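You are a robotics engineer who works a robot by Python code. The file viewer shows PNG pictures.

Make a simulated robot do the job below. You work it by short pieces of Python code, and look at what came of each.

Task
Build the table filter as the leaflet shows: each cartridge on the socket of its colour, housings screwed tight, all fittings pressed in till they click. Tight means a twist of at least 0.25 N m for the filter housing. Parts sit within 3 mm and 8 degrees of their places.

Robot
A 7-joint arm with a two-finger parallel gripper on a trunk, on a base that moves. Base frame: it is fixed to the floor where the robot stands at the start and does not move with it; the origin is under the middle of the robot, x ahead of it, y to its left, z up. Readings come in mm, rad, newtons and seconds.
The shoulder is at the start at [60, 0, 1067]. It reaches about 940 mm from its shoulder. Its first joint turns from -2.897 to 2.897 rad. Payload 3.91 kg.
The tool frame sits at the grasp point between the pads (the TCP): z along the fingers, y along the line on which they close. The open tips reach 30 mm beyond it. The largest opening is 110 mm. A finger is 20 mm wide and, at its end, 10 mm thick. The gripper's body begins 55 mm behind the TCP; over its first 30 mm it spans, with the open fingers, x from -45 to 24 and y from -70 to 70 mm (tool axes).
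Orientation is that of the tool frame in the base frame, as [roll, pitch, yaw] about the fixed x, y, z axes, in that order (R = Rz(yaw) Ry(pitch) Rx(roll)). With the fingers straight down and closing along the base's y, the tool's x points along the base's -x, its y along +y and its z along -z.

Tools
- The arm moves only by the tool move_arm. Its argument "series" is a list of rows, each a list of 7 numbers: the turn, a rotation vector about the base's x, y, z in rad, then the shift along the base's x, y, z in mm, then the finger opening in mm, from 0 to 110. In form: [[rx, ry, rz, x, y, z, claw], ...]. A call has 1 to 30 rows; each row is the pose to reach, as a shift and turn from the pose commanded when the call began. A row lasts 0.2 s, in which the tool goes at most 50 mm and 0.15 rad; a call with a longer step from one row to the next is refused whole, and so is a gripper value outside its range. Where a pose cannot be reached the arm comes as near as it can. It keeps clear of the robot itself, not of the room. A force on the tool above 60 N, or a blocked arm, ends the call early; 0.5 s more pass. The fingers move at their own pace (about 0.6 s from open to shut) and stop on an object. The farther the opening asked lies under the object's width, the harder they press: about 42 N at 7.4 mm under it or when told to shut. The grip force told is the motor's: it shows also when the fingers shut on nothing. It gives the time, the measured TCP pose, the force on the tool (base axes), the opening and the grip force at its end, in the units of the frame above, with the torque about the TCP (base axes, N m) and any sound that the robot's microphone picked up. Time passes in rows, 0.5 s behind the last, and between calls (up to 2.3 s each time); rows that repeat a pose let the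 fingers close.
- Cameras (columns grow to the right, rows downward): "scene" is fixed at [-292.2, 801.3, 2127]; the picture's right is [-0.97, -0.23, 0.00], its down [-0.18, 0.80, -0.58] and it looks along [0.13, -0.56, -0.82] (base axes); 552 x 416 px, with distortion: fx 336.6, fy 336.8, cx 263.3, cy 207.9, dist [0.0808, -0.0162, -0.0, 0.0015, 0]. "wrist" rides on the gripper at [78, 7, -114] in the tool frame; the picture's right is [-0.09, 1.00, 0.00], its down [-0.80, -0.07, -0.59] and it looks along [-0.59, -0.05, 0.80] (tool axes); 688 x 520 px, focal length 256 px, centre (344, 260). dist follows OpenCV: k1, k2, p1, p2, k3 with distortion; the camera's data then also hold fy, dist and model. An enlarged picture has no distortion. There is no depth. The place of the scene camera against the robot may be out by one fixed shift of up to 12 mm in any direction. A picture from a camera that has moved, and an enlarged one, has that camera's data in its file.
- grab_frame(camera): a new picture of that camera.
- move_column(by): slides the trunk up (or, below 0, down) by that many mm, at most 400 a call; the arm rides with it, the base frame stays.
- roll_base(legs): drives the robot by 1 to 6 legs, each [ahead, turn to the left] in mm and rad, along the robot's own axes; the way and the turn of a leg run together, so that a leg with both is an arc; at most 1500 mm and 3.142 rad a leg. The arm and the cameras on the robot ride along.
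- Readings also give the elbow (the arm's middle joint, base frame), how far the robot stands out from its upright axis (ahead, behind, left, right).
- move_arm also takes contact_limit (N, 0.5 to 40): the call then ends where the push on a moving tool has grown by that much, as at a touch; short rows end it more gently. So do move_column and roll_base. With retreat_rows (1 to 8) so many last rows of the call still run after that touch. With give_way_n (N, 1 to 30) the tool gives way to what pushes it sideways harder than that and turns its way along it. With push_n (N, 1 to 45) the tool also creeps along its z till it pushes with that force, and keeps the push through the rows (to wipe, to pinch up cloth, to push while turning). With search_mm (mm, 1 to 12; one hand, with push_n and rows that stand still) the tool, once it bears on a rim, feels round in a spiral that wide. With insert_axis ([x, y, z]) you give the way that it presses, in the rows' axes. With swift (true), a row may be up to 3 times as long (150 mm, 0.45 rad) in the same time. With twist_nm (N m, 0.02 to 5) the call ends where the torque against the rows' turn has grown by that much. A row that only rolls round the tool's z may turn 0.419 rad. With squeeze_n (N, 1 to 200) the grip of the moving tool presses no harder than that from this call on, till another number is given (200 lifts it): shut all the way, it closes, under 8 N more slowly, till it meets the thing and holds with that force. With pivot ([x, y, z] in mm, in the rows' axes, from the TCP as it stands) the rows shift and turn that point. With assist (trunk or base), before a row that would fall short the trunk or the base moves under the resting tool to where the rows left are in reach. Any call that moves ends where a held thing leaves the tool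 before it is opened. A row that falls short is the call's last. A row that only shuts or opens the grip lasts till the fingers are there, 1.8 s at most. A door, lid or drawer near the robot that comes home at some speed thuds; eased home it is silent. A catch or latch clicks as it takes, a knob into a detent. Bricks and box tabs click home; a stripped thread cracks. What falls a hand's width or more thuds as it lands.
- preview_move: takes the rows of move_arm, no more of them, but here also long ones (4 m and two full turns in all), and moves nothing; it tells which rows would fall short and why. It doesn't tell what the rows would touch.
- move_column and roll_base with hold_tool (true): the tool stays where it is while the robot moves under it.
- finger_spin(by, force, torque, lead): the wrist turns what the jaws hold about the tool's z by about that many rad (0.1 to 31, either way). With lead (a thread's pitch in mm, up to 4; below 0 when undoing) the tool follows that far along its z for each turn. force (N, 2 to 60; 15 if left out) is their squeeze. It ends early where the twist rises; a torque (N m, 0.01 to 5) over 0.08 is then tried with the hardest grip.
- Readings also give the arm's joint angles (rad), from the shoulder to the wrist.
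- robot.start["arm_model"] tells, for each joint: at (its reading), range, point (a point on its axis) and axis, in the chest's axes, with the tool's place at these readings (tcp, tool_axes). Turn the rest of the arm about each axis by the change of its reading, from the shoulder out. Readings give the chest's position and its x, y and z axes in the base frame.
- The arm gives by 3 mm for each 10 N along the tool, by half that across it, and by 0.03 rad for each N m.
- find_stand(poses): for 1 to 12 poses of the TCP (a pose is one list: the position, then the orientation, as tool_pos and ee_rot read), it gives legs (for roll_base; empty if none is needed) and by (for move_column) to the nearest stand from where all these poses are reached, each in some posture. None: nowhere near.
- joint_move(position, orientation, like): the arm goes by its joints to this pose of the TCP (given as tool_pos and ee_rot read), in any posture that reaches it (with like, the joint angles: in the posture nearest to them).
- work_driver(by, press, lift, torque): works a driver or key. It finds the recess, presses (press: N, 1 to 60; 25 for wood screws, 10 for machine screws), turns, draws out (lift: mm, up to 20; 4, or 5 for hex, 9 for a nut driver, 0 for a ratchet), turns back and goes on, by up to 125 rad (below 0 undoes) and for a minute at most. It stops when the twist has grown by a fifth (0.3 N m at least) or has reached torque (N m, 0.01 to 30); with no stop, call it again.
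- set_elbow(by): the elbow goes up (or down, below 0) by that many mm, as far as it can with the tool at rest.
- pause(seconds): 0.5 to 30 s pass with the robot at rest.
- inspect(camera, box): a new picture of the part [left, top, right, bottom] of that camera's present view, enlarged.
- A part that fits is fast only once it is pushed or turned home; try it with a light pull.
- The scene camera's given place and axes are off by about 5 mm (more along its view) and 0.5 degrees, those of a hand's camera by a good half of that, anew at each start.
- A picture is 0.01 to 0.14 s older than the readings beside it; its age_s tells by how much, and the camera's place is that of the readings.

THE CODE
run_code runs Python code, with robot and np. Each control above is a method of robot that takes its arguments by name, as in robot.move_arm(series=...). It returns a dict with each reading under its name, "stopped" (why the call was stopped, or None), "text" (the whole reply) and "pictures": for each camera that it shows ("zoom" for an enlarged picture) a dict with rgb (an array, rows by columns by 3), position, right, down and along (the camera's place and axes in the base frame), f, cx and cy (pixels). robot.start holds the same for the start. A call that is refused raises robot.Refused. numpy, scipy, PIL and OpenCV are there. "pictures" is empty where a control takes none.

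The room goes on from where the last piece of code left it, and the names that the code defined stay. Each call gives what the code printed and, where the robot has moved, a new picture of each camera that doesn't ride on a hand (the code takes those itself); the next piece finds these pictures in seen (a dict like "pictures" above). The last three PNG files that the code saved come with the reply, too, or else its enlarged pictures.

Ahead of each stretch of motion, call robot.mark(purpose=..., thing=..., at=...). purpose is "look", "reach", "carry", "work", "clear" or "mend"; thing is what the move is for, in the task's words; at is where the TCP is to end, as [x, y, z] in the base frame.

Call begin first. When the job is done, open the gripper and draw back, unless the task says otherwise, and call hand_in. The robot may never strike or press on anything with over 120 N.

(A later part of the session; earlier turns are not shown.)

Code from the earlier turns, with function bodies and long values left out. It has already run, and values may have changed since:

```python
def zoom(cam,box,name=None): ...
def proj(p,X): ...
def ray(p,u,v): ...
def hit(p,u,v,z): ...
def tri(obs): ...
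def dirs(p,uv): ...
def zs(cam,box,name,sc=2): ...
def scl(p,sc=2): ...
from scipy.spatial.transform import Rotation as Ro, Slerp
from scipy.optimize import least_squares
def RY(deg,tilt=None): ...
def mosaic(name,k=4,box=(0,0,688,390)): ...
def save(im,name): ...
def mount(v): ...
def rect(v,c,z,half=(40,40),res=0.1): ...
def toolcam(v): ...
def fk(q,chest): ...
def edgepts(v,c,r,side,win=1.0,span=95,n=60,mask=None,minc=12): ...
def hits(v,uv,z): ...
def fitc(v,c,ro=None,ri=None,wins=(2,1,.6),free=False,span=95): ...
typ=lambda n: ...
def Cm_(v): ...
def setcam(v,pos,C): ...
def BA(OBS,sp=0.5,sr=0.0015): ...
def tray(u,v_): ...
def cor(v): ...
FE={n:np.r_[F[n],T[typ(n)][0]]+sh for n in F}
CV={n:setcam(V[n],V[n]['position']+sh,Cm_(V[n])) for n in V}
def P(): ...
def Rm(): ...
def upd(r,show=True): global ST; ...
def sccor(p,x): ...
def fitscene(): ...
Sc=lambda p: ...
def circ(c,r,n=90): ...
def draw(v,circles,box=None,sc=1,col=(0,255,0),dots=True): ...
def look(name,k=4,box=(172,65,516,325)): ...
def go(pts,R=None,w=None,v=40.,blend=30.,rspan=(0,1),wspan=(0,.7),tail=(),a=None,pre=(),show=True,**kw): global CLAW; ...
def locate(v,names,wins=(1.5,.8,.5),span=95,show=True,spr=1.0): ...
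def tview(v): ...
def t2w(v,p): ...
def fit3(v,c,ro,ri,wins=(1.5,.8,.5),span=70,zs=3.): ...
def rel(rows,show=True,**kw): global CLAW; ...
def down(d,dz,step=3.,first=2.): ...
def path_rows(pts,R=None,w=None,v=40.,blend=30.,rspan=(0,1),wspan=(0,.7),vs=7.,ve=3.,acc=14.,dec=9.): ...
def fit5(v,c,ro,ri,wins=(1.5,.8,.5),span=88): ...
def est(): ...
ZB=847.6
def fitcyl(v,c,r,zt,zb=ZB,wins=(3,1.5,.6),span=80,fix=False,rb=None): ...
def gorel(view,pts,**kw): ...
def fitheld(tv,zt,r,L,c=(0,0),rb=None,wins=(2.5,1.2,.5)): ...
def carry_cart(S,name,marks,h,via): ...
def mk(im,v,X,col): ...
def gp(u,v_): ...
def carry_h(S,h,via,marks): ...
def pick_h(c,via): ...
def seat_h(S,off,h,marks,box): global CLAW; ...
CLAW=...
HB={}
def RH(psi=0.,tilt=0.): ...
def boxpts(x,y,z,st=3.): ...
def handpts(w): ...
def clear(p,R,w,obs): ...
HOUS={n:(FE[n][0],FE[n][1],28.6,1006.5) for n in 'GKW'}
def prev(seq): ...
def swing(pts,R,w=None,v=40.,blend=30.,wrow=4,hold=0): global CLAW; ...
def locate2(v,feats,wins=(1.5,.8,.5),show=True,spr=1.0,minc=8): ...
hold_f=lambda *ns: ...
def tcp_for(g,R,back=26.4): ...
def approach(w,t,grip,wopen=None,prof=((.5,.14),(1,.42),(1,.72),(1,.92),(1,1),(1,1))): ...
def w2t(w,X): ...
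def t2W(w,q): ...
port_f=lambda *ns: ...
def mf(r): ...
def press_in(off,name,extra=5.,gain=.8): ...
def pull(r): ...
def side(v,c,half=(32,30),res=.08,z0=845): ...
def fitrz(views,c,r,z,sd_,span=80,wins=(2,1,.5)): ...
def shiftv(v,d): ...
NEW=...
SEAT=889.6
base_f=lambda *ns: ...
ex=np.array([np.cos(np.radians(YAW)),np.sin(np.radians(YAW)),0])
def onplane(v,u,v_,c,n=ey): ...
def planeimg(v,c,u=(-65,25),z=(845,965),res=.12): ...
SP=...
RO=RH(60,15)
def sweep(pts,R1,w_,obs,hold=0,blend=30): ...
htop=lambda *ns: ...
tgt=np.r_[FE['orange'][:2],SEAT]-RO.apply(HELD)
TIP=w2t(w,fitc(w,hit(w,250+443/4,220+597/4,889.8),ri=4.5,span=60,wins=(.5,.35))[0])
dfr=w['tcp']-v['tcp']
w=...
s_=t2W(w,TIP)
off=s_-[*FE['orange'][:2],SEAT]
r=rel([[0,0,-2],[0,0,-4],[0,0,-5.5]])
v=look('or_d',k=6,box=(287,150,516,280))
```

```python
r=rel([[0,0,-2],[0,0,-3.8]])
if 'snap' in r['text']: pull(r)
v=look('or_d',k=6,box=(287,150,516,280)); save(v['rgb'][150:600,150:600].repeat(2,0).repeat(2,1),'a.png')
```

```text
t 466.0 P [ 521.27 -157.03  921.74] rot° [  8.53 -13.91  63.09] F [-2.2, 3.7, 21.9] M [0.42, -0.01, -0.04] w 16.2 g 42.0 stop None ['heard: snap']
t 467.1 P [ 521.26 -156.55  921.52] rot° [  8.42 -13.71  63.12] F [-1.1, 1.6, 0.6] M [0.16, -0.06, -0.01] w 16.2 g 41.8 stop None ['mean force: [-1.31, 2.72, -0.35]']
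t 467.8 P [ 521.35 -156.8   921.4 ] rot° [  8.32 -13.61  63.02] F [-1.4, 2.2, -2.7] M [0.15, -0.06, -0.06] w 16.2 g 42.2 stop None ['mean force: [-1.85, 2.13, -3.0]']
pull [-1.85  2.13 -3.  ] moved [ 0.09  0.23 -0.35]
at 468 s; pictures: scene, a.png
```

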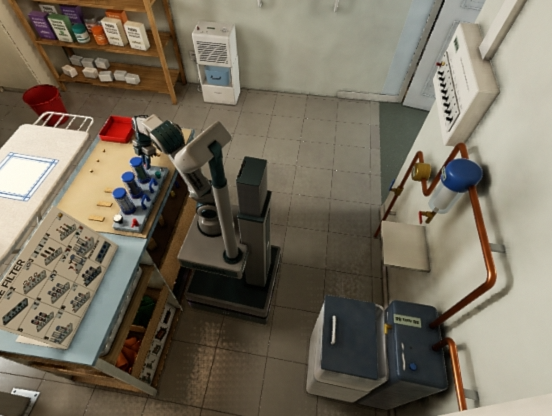

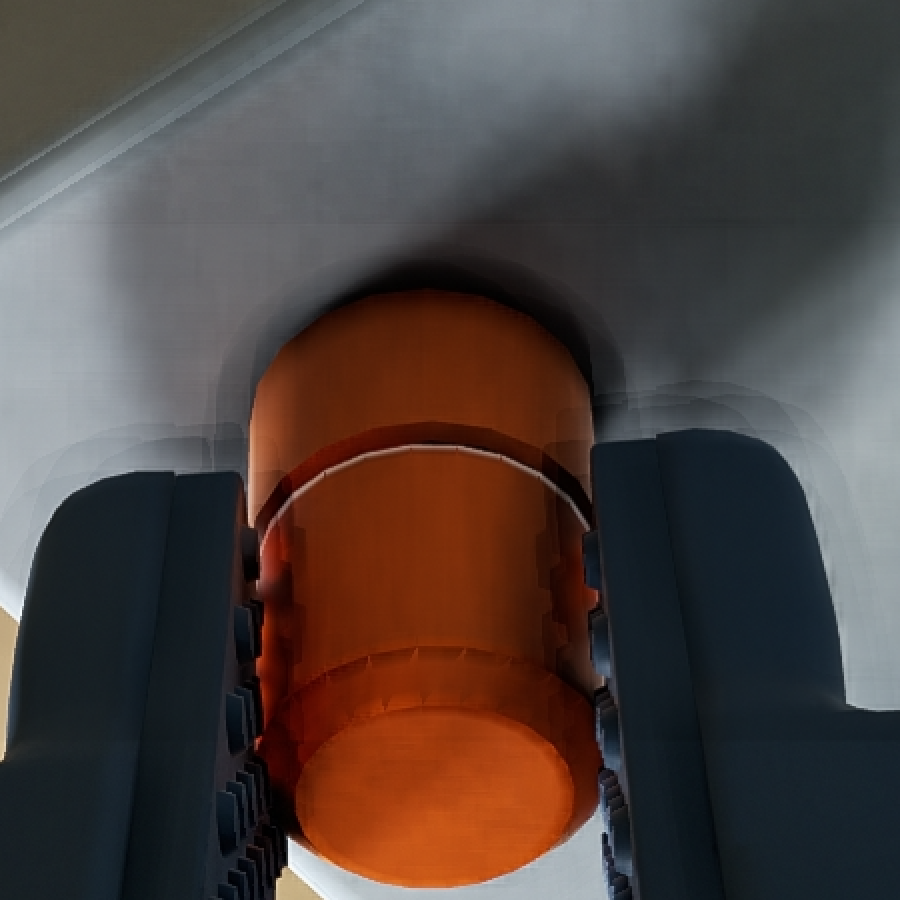

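```python
RS=RH(0,22); NEW['orange']=(*FE['orange'][:2],9,908)
tri_=tcp_for([*HB['riser'][:2],886],RS); trp=tcp_for([*FE['grey'][:2],916.7],RS)
SP2={k:v_ for k,v_ in SP.items() if k!='riser'}
print(clear(tri_,RS,36,SP2),clear(trp,RS,32,{**HOUS,**NEW}))
p=P(); pts=[[p[0],p[1]-2,995],[560,-270,995],[tri_[0],tri_[1],985],tri_+[0,0,28]]
print(sweep(pts,RS,30,{**HOUS,**SP2},hold=4))
print(prev([(pts[0],RO),(pts[2],RS),(tri_,RS),(pts[2],RS),([460,-220,1000],RS),(trp+[0,0,55],RS),(trp,RS),(trp+[0,0,110],RS)]))
robot.mark(purpose='clear',thing='orange fitting',at=pts[0])
r=rel([[0,0,-.7,28]])
robot.mark(purpose='reach',thing='riser tube',at=list(tri_))
r=swing(pts,RS,w=36,wrow=6,hold=3,blend=30)
v=look('ri_h',box=(0,0,688,325))
w=locate2(v,htop('gauge','orange','red','teal')+[(HB[n],9.1,'near',70) for n in ('riser','gauge')],wins=(2,1,.5),spr=1.5); CV['ri_h']=w; print(w['tcp']-v['tcp'],w['tcp']-P())
save(draw(w,[((c[0],c[1],z),9.1) for c in HB.values() for z in (ZB,857.6)]+[((*HB['riser'][:2],z),11) for z in (858.9,919.5)],box=(400,100,2200,1250),sc=1),'a.png')
```

```text
{'body': (33.5, 'sp-35'), 'back': (67.9, 'sp-35'), 'cam': (122.8, 'sp-45'), 'wrist': (83.3, 'sp-35'), 'fing': (36.2, 'block')} {'body': (44.8, 'G'), 'back': (48.3, 'G'), 'cam': (141.7, 'teal'), 'wrist': (67.2, 'G'), 'fing': (5.4, 'teal')}
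((14.9, 'G'), 0)
every row is in reach
t 468.6 P [ 520.89 -158.68  920.94] rot° [  8.31 -13.54  63.06] F [0.1, -0.2, 0.0] M [0.03, 0.0, -0.02] w 28.4 g 0.0 stop None []
t 471.4 P [ 595.15 -347.37  938.33] rot° [  0.54 -22.17   3.38] F [0.1, -0.3, 0.4] M [-0.03, 0.0, 0.01] w 36.5 g 0.1 stop None []
locate [-0.95 -0.57 -1.38 -1.17  0.06 -0.17] med 0.19 n 575 tcp [ 594.97 -347.48  936.4 ]
[-0.96 -0.68 -1.39] [-0.18 -0.11 -1.93]
at 471 s; pictures: scene, a.png
```

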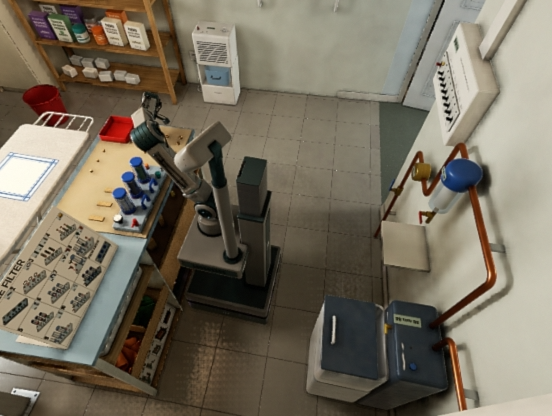

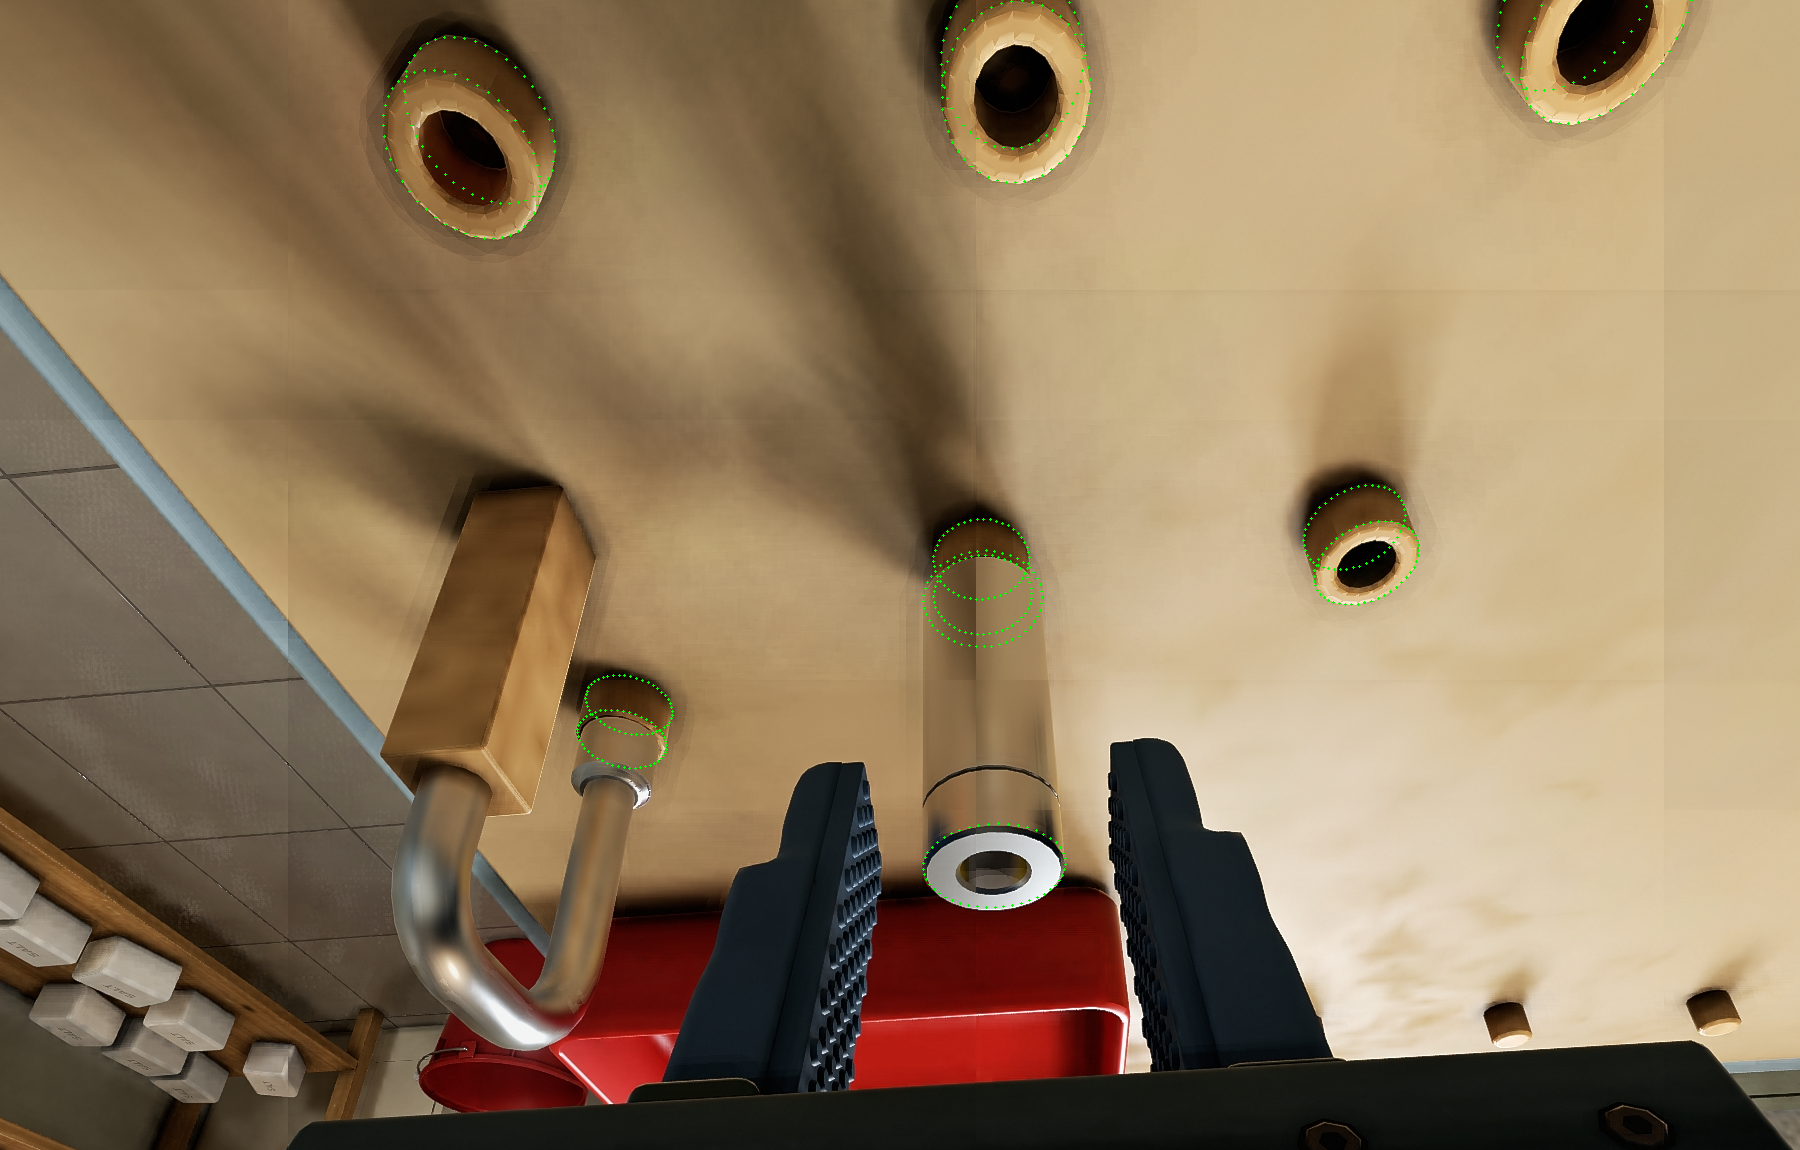

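```python
print(P(), CLAW, tri_, HB, FE)
```

```text
[ 595.15 -347.37  938.33] 36.0 [ 596.78 -347.41  910.22] {'A1': array([ 451.74, -263.33,  847.6 ]), 'A2': array([ 454.56, -308.19,  847.6 ]), 'B1': array([ 458.38, -373.24,  847.6 ]), 'B2': array([ 461.29, -418.04,  847.6 ]), 'red': array([ 527.49, -271.28,  847.6 ]), 'gauge': array([ 531.59, -341.32,  847.6 ]), 'orange': array([ 535.77, -411.41,  847.6 ]), 'teal': array([ 603.3 , -276.91,  847.6 ]), 'riser': array([ 607.3 , -346.77,  847.6 ]), 'spout': array([ 642.1 , -425.05,  847.6 ])} {'grey': array([ 450.06, -156.05,  889.04]), 'teal': array([ 447.36, -111.25,  889.04]), 'b4': array([444.62, -66.41, 889.04]), 'b3': array([441.96, -21.56, 889.04]), 'b2': array([438.95,  28.27, 889.04]), 'b1': array([436.2 ,  73.13, 889.04]), 'red': array([430.78, 162.84, 889.04]), 'black': array([504.58, 167.39, 889.04]), 'orange': array([ 523.82, -151.66,  889.04]), 'G': array([509.65, -82.48, 891.14]), 'K': array([504.22,   7.23, 891.14]), 'W': array([498.86,  97.02, 891.14]), 'r3': array([644.44,   3.91, 859.44]), 'r1': array([635.5 , 160.38, 859.44]), 'r2': array([638.98,  78.26, 859.4 ])}
at 471 s; pictures: none, as the robot has not moved
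```

```python
robot.mark(purpose='reach',thing='riser tube',at=list(tri_))
r=approach(w,tri_,40)
v=look('ri_g'); w=locate2(v,htop('gauge','orange','red','teal'))
c=HB['riser']*[1,1,0]
im=draw(w,[(c+[0,0,858.9],11),(c+[0,0,919.7],11),(c+[0,0,919.7],5.1)]+[(f[0],f[1]) for f in htop('gauge','orange','red','teal')])
save(im,'ri_g.png')
```

```text
shift [  1.81   0.07 -26.19]
t 473.1 P [ 596.81 -347.3   912.89] rot° [  0.62 -22.13   3.47] F [0.8, 1.0, -0.7] M [0.03, 0.03, -0.01] w 20.9 g 42.0 stop None ['mean force: [-0.25, 0.56, 0.0]']
locate [-0.43 -0.92 -0.93  0.37 -0.28 -2.15] med 0.18 n 311 tcp [ 597.05 -347.77  911.29]
at 473 s; pictures: scene, ri_g.png
```

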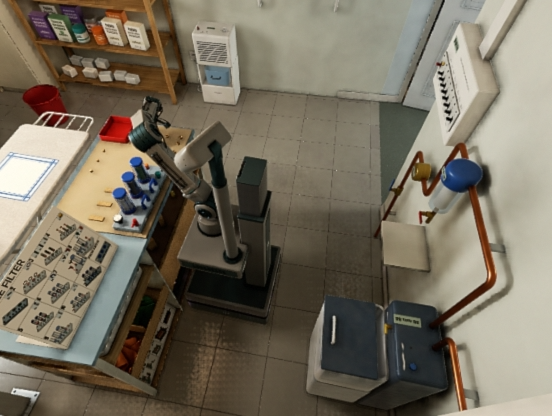

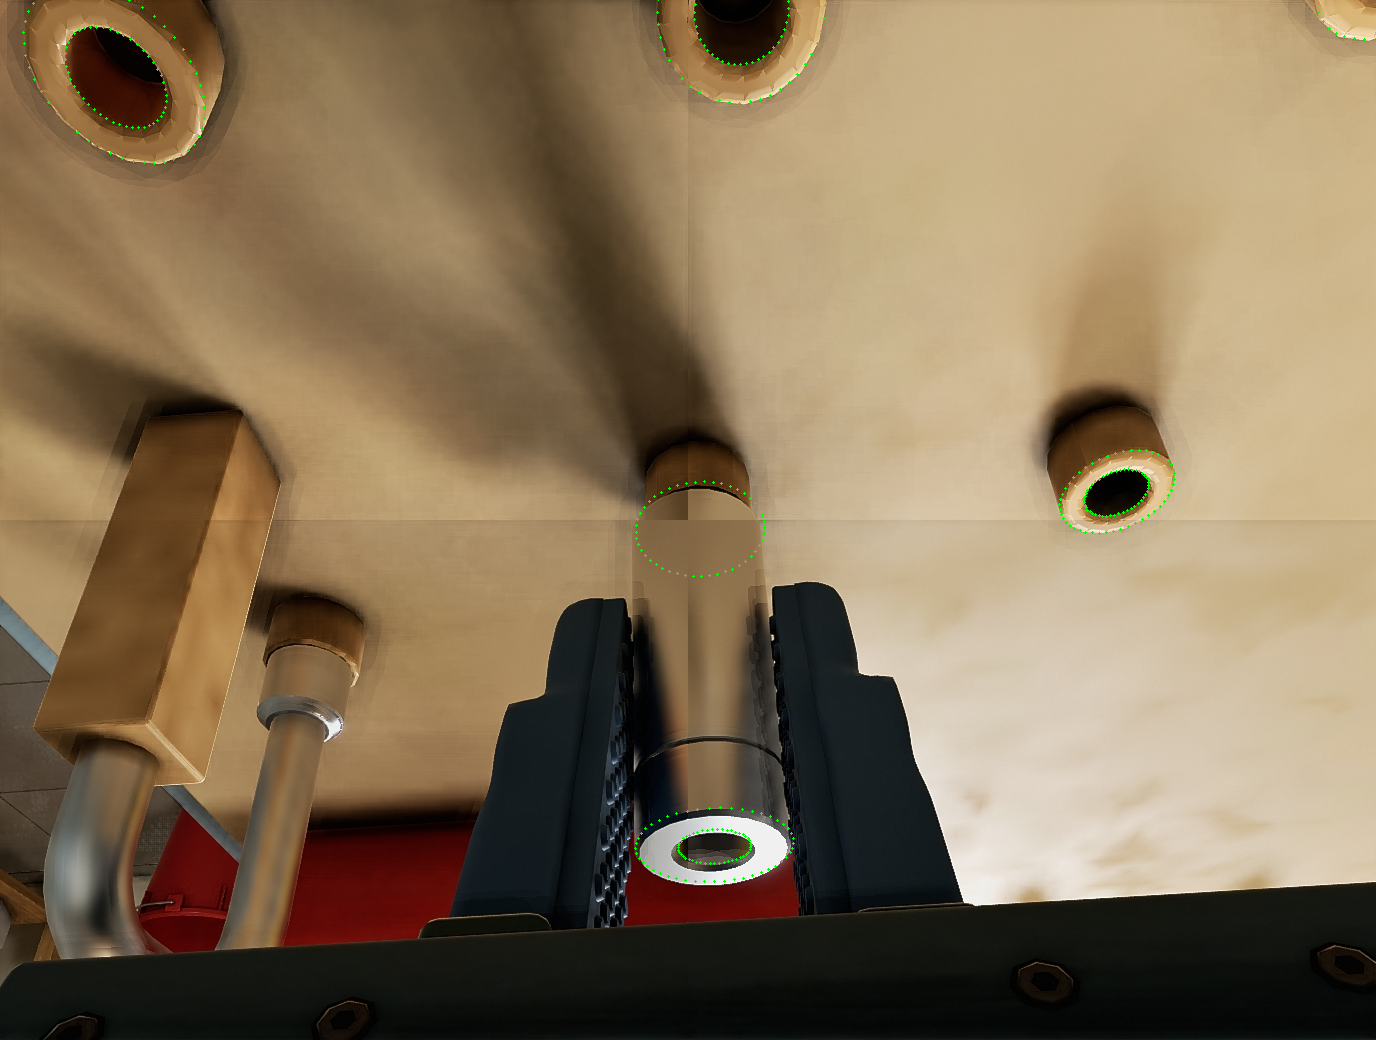

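```python
c=HB['riser']*[1,1,0]
for z in (919.7,920.2,920.7):
    cc,k,m,E=fitc(w,c+[0,0,z],10.3,5.1,wins=(1.2,.8,.5),free=True); print(z,cc,k,m,[len(e[0]) for e in E])
im1=draw(w,[(c+[0,0,858.9],11),(c+[0,0,847.6],9.1)],box=(600,400,800,600),sc=4)
im2=draw(w,[(c+[0,0,919.7],11),(c+[0,0,919.7],5.1)],box=(610,720,810,920),sc=4)
save(np.hstack([im1,im2]),'ri_z.png')
print(w['Rt'], Ro.from_matrix(w['Rt']).as_euler('xyz',degrees=True), RS.as_euler('xyz',degrees=True))
```

```text
919.7 [ 608.48 -347.13  919.7 ] 1.0576669353967074 0.10817693757769664 [56, 53]
920.2 [ 607.5  -347.08  920.2 ] 1.0515531541005536 0.12032990487313056 [56, 55]
920.7 [ 606.54 -347.09  920.7 ] 1.043901348430959 0.1156831756830976 [56, 55]
[[-0.92 -0.06  0.38]
 [-0.06  1.    0.02]
 [-0.38 -0.   -0.93]] [-179.92   22.13 -176.55] [-180.     22.   -176.54]
at 473 s; pictures: ri_z.png
```

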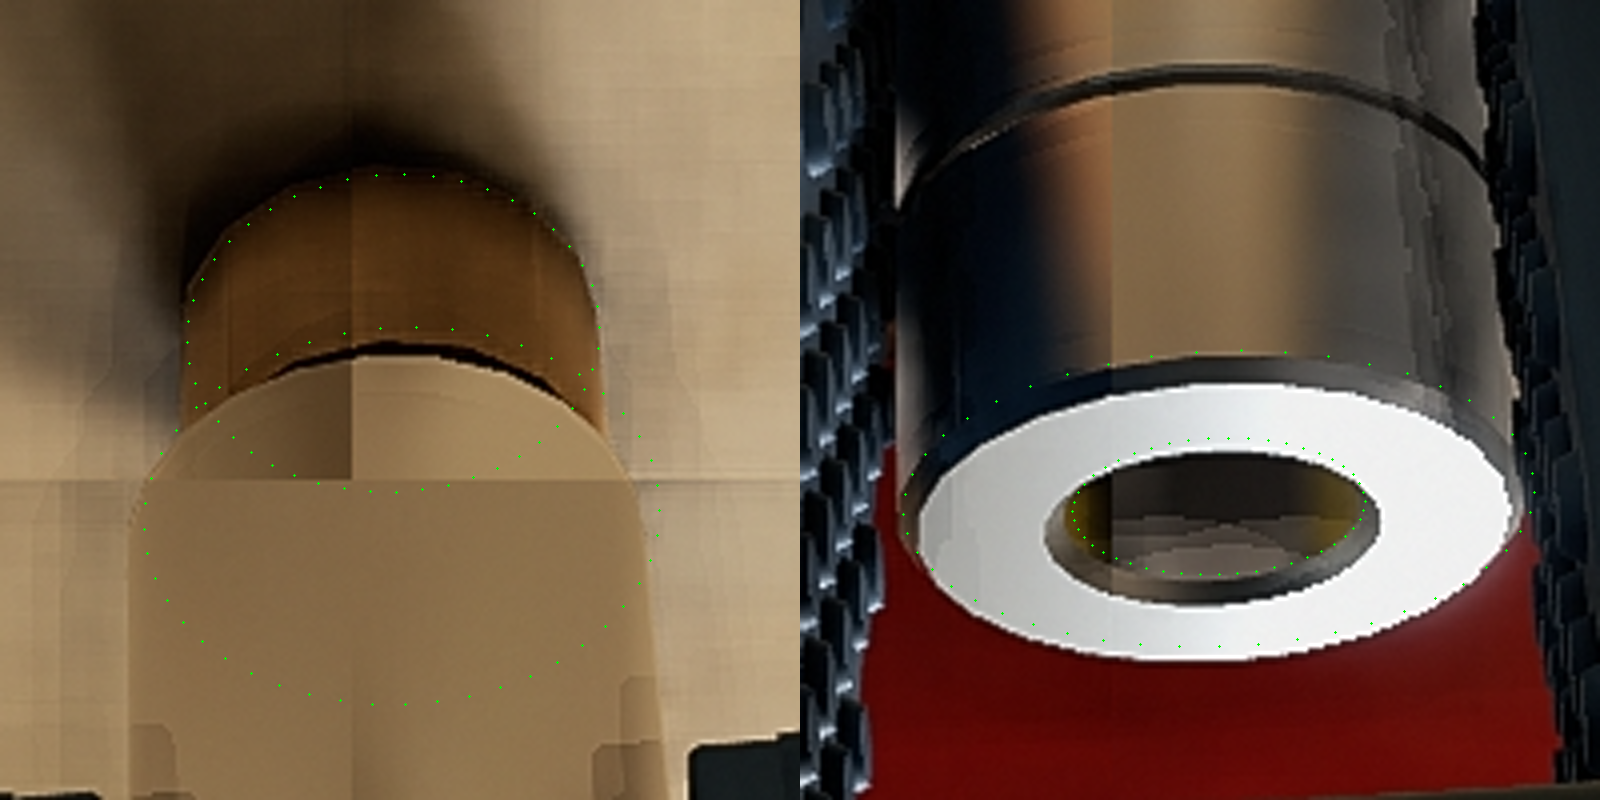

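```python
def fitring(v,c,r,side,span,wins=(1.2,.7,.4),freez=False,freer=False,minc=4):
    c=np.array(c,float)
    for win in wins:
        e=edgepts(v,c,r,side,win,span,minc=minc)
        def f(x):
            z=x[2] if freez else c[2]; rr=x[3] if freer else r
            return np.r_[np.linalg.norm(hits(v,e,z)[:,:2]-x[:2],axis=1)-rr,1e-3*(x[2]-c[2]),1e-3*(x[3]-r)]
        s=least_squares(f,[*c,r],loss='cauchy',f_scale=.12)
        c[:2]=s.x[:2]
        if freez: c[2]=s.x[2]
        if freer: r=s.x[3]
    return c,r,np.median(abs(s.fun)),len(e)
print('bot',fitring(w,c+[0.,-.4,859.7],11,'near',80))
print('bot',fitring(w,c+[0.,-.4,859.7],11,'near',80,freer=True))
print('hold',fitring(w,c+[0.,-.2,847.6],9.1,'near',80))
print('top',fitring(w,c+[0.,-.4,920.6],10.3,'near',179,freer=True,wins=(.6,.4,.3)))
print('topi',fitring(w,c+[0.,-.4,920.6],5.8,'near',179,freer=True,wins=(.6,.4,.3)))
```

```text
bot (array([ 608.05, -347.48,  859.7 ]), 11, np.float64(0.03860702139285266), 60)
bot (array([ 608.03, -347.48,  859.7 ]), np.float64(10.980322128881284), np.float64(0.04030094485042923), 60)
hold (array([ 606.84, -346.99,  847.6 ]), 9.1, np.float64(0.07450661841413186), 53)
top (array([ 607.27, -346.99,  920.6 ]), np.float64(10.343420299914857), np.float64(0.0574799427336492), 60)
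topi (array([ 607.29, -347.04,  920.6 ]), np.float64(5.831594022444677), np.float64(0.02479709822479803), 60)
at 473 s; pictures: none, as the robot has not moved
```

```python
HELD=w2t(w,[607.8,-347.4,858.9]); TOPH=w2t(w,[607.28,-347.02,920.6]); print(HELD,TOPH, w['tcp']-P())
tgt=np.r_[FE['grey'][:2],SEAT]-RS.apply(HELD); print(tgt)
p=P()
pts=[[p[0],p[1],985],[470,-200,1000],tgt+[0,0,55],tgt+[0,0,17]]
robot.mark(purpose='carry',thing='riser tube',at=list(tgt))
r=go(pts,R=RS,v=40,blend=25)
v=look('ri_p')
w=locate2(v,base_f('grey','teal')+[(FE['grey'],9.4,'near',80),(FE['grey'],5.08,'near',80)],wins=(2,1,.5))
S=t2W(w,HELD); print('seat pt',S,'off',S-np.r_[FE['grey'][:2],SEAT])
im=draw(w,[(FE['grey'],9.4),(FE['grey'],5.08),(FE['grey']*[1,1,0]+[0,0,878.5],9.4),(FE['teal']*[1,1,0]+[0,0,878.5],9.4)])
im=np.ascontiguousarray(im)
w_=dict(w); w_['rgb']=im
im=draw(w_,[(S+[0,0,.8],11),(S-[0,0,10],4.5),(t2W(w,TOPH),10.3)],col=(255,0,255))
save(im,'ri_p.png')
```

```text
[ 9.77 -0.2  52.58] [-13.01   0.13  -4.77] [ 0.24 -0.48 -1.61]
[ 439.43 -156.49  942.01]
t 476.4 P [ 438.32 -156.24  958.93] rot° [  0.7  -21.73   3.41] F [0.0, -0.5, -0.4] M [0.01, 0.0, -0.03] w 20.9 g 41.9 stop None []
locate [-0.2   0.77 -0.79  0.01  0.18  0.18] med 0.17 n 200 tcp [ 438.53 -155.34  958.  ]
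seat pt [ 448.9  -154.86  905.54] off [-1.16  1.19 15.94]
at 476 s; pictures: scene, ri_p.png
```

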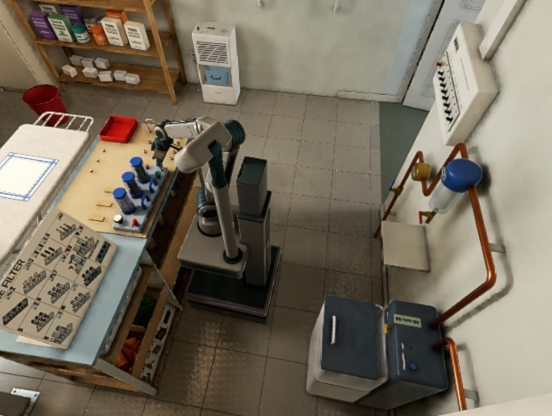

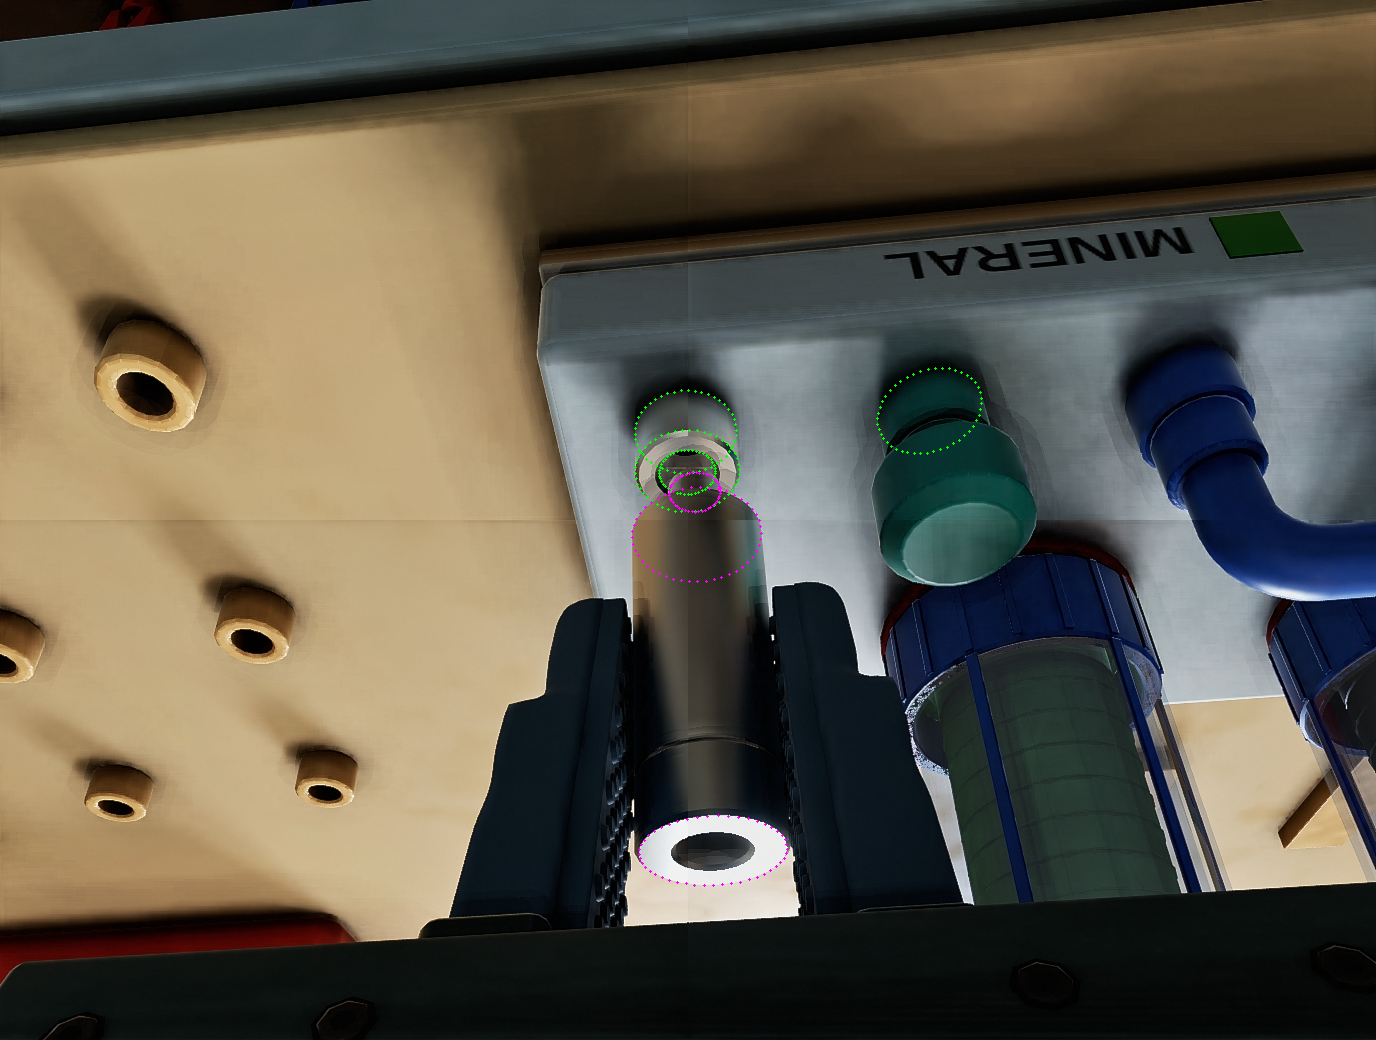

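```python
print('port',fitc(w,FE['grey'],None,5.08,wins=(1,.6,.4),span=80)[:3], FE['grey'])
print('portfar',fitring(w,FE['grey'],9.4,'far',60,wins=(.6,.4)))
print('portnear',fitring(w,FE['grey'],9.4,'near',80,wins=(.6,.4)))
print('stem',fitring(w,S-[0,0,9.5],4.5,'near',80,wins=(.8,.5,.4)))
print('bot',fitring(w,S+[0,0,.8],11,'near',80,wins=(.8,.5,.4)))
b=(610,380,790,560)
g=dict(w); g['rgb']=(255*(w['rgb']/255.)**.6).astype(np.uint8)
im0=draw(g,[],box=b,sc=4)
im1=draw(g,[(FE['grey'],9.4),(FE['grey'],5.08),(FE['grey']*[1,1,0]+[0,0,878.5],9.4),(S+[0,0,.8],11),(S-[0,0,10],4.5)],box=b,sc=4)
save(np.hstack([im0,im1]),'ri_z.png')
```

```text
port (array([ 449.99, -155.66,  889.04]), 1, np.float64(0.06588812701630431)) [ 450.06 -156.05  889.04]
portfar (array([ 450.1 , -156.05,  889.04]), 9.4, np.float64(0.14238894589212236), 25)
portnear (array([ 450.1 , -156.07,  889.04]), 9.4, np.float64(0.03943009058579605), 59)
stem (array([ 448.14, -155.29,  896.04]), 4.5, np.float64(0.11963537656861423), 48)
bot (array([ 449.03, -154.93,  906.34]), 11, np.float64(0.038038066205393406), 59)
at 476 s; pictures: ri_z.png
```

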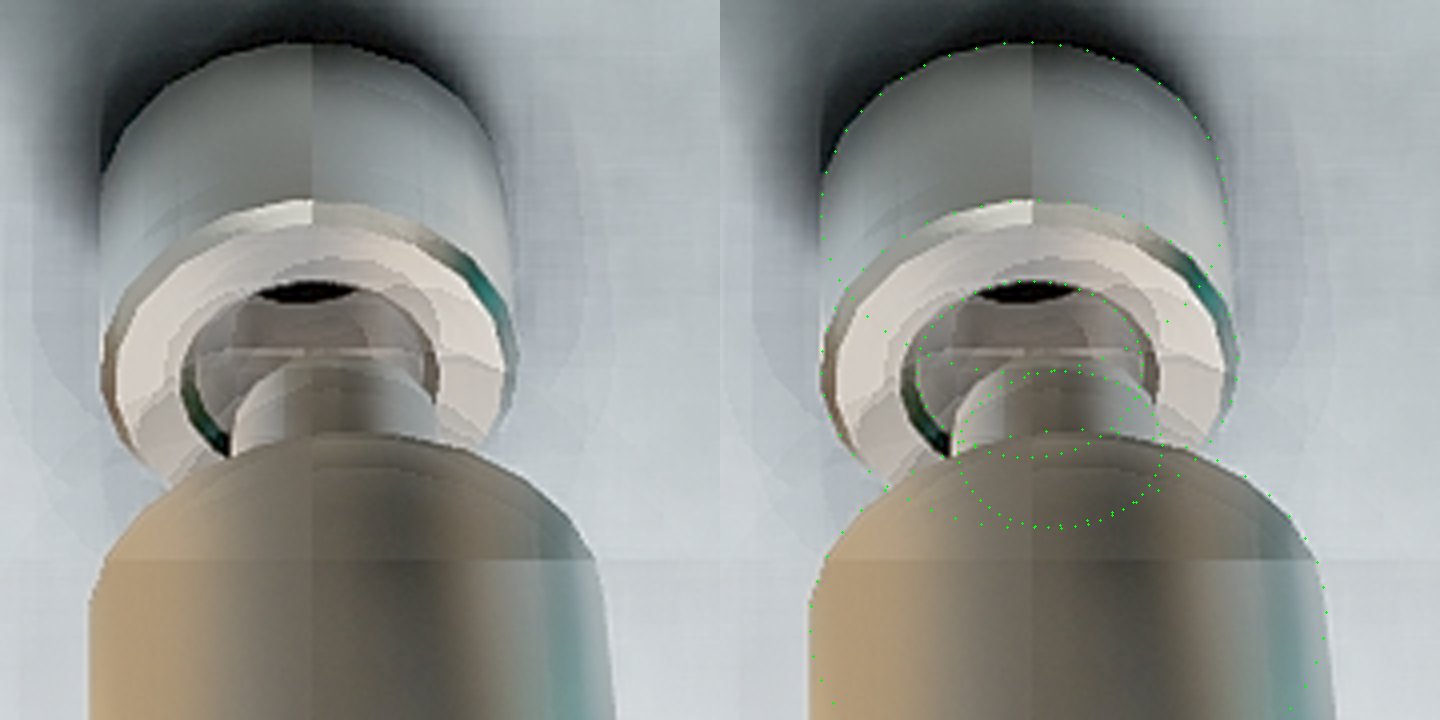

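```python
robot.mark(purpose='work',thing='riser tube',at=list(P()+[1.3,-.9,-15.9]))
p0=P()
r=rel(down([1.1,-.75],9.5,3,first=1.5),contact_limit=6)
print(P()-p0)
if not r['stopped']:
    off=np.array([0,0,15.94+(P()-p0)[2]])
    ok=press_in(off,'riser tube')
    print(P()-p0)
v=look('ri_s'); save(v['rgb'],'ri_s.png')
```

```text
t 477.7 P [ 440.07 -157.71  948.67] rot° [  0.7  -21.74   3.4 ] F [0.2, 0.1, -1.1] M [0.02, -0.02, 0.02] w 20.9 g 42.0 stop None []
[  1.75  -1.47 -10.26]
t 479.0 P [ 441.02 -158.14  943.26] rot° [  0.79 -22.05   3.28] F [-1.0, 0.4, 13.6] M [0.09, 0.06, -0.03] w 20.9 g 41.5 stop None ['heard: snap']
SNAP
t 480.1 P [ 441.42 -158.17  943.27] rot° [  0.75 -22.01   3.3 ] F [2.8, 0.2, -2.4] M [0.04, -0.09, -0.02] w 20.9 g 42.1 stop None ['mean force: [2.71, 0.61, -3.2]']
pull [ 2.71  0.61 -3.2 ] moved [ 0.4  -0.02  0.01]
[  3.11  -1.93 -15.66]
at 480 s; pictures: scene, ri_s.png
```

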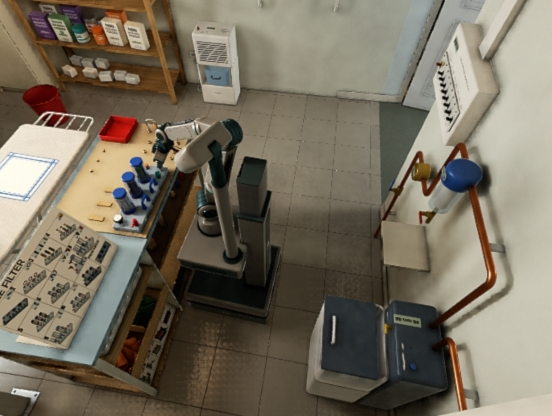

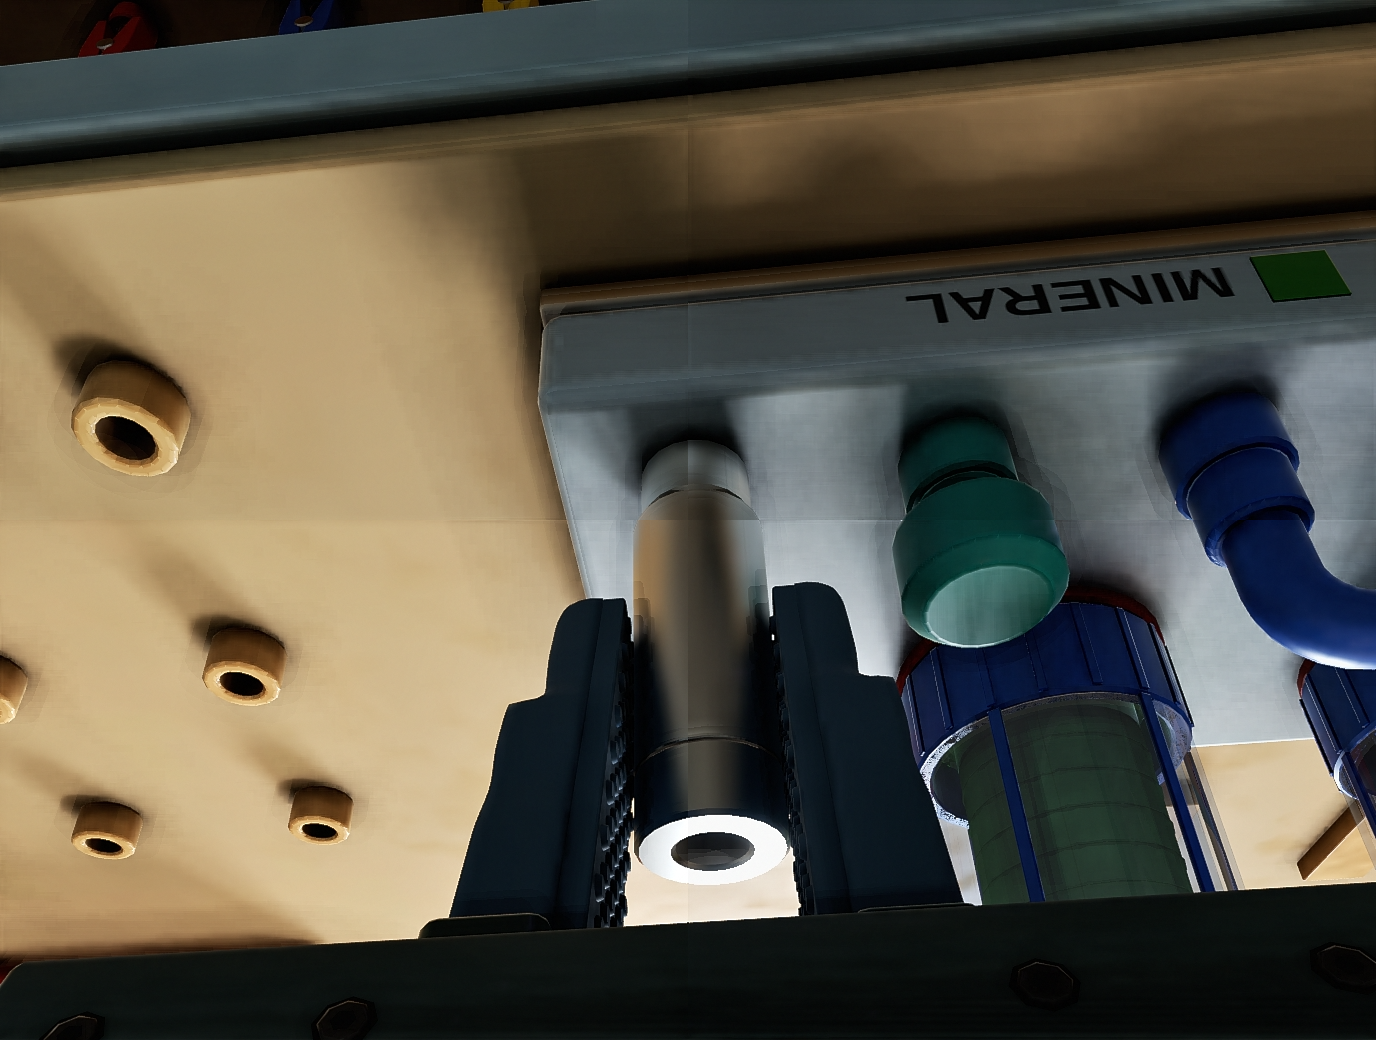

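```python
tsp=tcp_for([*HB['spout'][:2],881],RS); print(tsp)
p=P()
pts=[[p[0]-3,p[1],1003],[tsp[0]-2,tsp[1],1000],tsp+[-1,0,28]]
print(prev([(np.array(q),RS) for q in pts]+[(tsp,RS)]))
print(SP.keys(),SP2.keys(),NEW.keys())
for k_,o in list(SP.items())+list(SP2.items()): print(k_,np.array(o,dtype=object) if len(o)<8 else np.array(o).shape)
```

```text
[ 631.58 -425.68  905.22]
every row is in reach
dict_keys(['sp0', 'sp-5', 'sp-12', 'sp-20', 'sp-28', 'sp-35', 'sp-41', 'sp-45', 'block', 'riser']) dict_keys(['sp0', 'sp-5', 'sp-12', 'sp-20', 'sp-28', 'sp-35', 'sp-41', 'sp-45', 'block']) dict_keys(['b1', 'b2', 'b3', 'b4', 'gauge', 'red', 'teal', 'orange'])
sp0 [np.float64(642.1036388953559) np.float64(-425.04897211158607) 5.5 925]
sp-5 [np.float64(637.1127530198571) np.float64(-425.35073058743535) 5.5 933]
sp-12 [np.float64(630.1255127941588) np.float64(-425.77319245362435) 5.5 938]
sp-20 [np.float64(622.1400953933608) np.float64(-426.2560060149832) 5.5 939]
sp-28 [np.float64(614.1546779925627) np.float64(-426.738819576342) 5.5 939]
sp-35 [np.float64(607.1674377668645) np.float64(-427.161281442531) 5.5 939]
sp-41 [np.float64(601.1783747162659) np.float64(-427.52339161355013) 5.5 935]
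sp-45 [np.float64(597.1856660158669) np.float64(-427.76479839422956) 5.5 930]
block [np.float64(597.1856660158669) np.float64(-427.76479839422956) 11 909]
riser [607.3 -346.8 11 921]
sp0 [np.float64(642.1036388953559) np.float64(-425.04897211158607) 5.5 925]
sp-5 [np.float64(637.1127530198571) np.float64(-425.35073058743535) 5.5 933]
sp-12 [np.float64(630.1255127941588) np.float64(-425.77319245362435) 5.5 938]
sp-20 [np.float64(622.1400953933608) np.float64(-426.2560060149832) 5.5 939]
sp-28 [np.float64(614.1546779925627) np.float64(-426.738819576342) 5.5 939]
sp-35 [np.float64(607.1674377668645) np.float64(-427.161281442531) 5.5 939]
sp-41 [np.float64(601.1783747162659) np.float64(-427.52339161355013) 5.5 935]
sp-45 [np.float64(597.1856660158669) np.float64(-427.76479839422956) 5.5 930]
block [np.float64(597.1856660158669) np.float64(-427.76479839422956) 11 909]
at 480 s; pictures: scene
```

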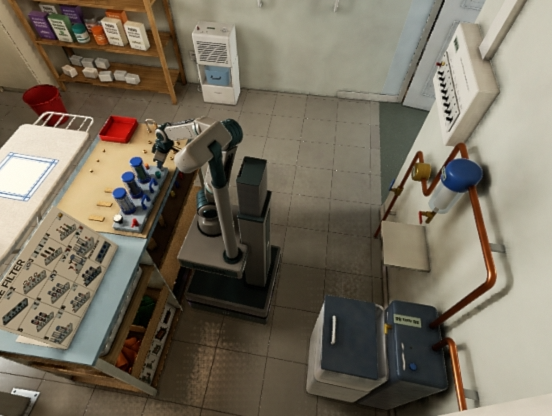

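```python
p=P()
pts=[[p[0]-1,p[1],1014],[tsp[0]-2,tsp[1],1005],tsp+[-1,0,30]]
obs={**HOUS,**NEW,**SP2,'riser':(450.1,-156.1,11,951.5)}
sw=sweep(pts,RS,31,obs,blend=25); print(sw, clear(p,RS,31,obs))
if sw[0][0]>2:
    robot.mark(purpose='clear',thing='riser tube',at=[p[0],p[1],1000.])
    rel([[-.5,0,-.7,31]])
    robot.mark(purpose='reach',thing='spout',at=list(tsp))
    r=go(pts,R=RS,v=40,blend=25)
    v=look('sp_h'); w=locate2(v,htop('gauge','orange','riser','teal'),wins=(2.5,1.2,.5))
    c=HB['spout']*[1,1,0]
    C=[(c+[0,0,847.6],9.1),(c+[0,0,859.5],8),(c+[0,0,870.5],8),(c-45*ex+[0,0,908],5)]
    im=draw(w,C+[(f[0],f[1]) for f in htop('gauge','orange','riser','teal')]); save(im,'sp_h.png')
```

```text
((3.0, 'riser'), 0) {'body': (43.4, 'G'), 'back': (48.4, 'G'), 'cam': (115.9, 'riser'), 'wrist': (68.0, 'G'), 'fing': (3.0, 'riser')}
t 480.7 P [ 440.19 -158.61  943.73] rot° [  0.75 -21.95   3.38] F [-1.0, -0.9, -0.5] M [0.0, -0.02, 0.0] w 30.9 g 0.1 stop None []
t 484.6 P [ 628.54 -424.63  934.67] rot° [  0.8  -21.98   3.41] F [-0.2, 0.6, 0.6] M [0.0, 0.03, 0.0] w 30.9 g 0.0 stop None []
locate [ 0.57 -0.04 -0.14 -0.07 -0.07 -0.07] med 0.43 n 87 tcp [ 630.09 -424.18  934.37]
at 485 s; pictures: scene, sp_h.png
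```

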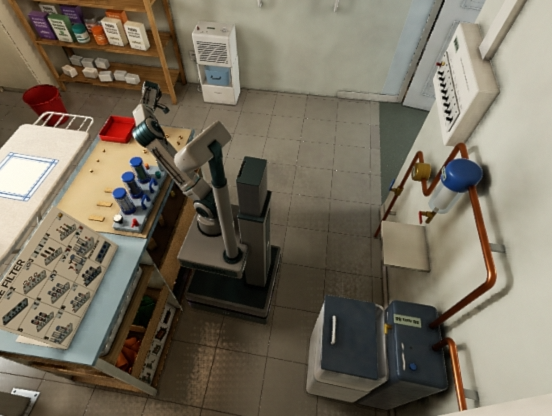

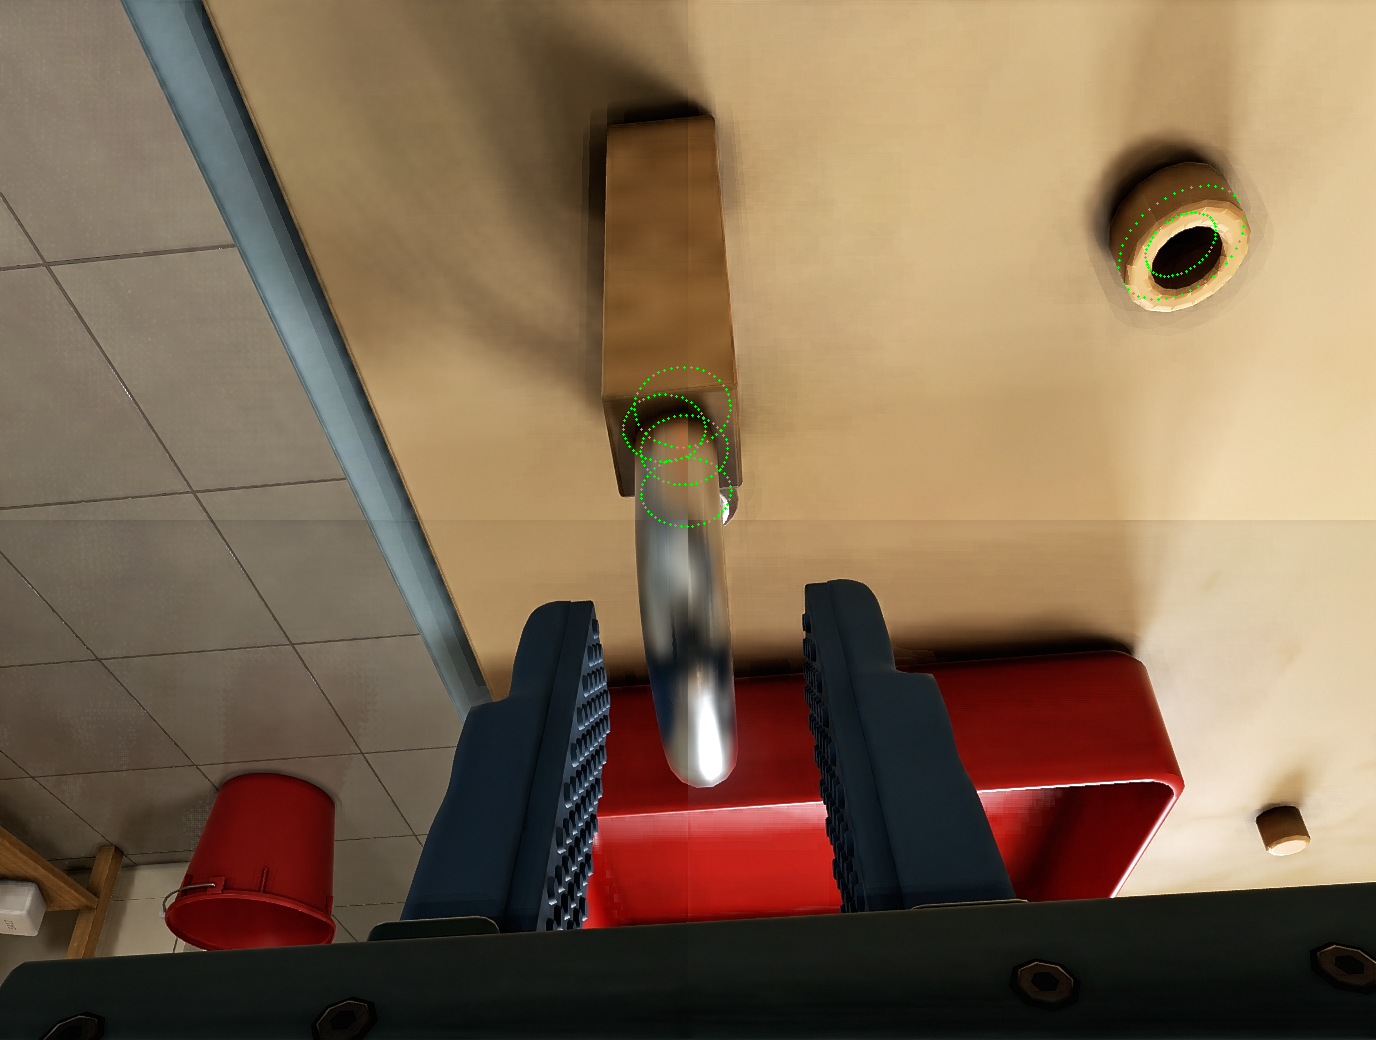

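```python
v=look('sp_h2',k=4,box=(258,0,602,260))
w=locate2(shiftv(v,np.array([-1.,0,-1.])),htop('orange','riser','teal','gauge'),wins=(2.5,1.5,.8,.5),spr=2)
im=draw(w,[(f[0],f[1]) for f in htop('gauge','orange','riser','teal')]); save(im,'sp_h.png')
print(v['tcp'],w['tcp'],P())
```

```text
locate [ 0.4  -0.87 -0.98  0.65  0.02 -1.45] med 0.18 n 224 tcp [ 628.91 -425.12  932.52]
[ 629.51 -424.13  934.51] [ 628.91 -425.12  932.52] [ 628.54 -424.63  934.67]
at 485 s; pictures: sp_h.png
```

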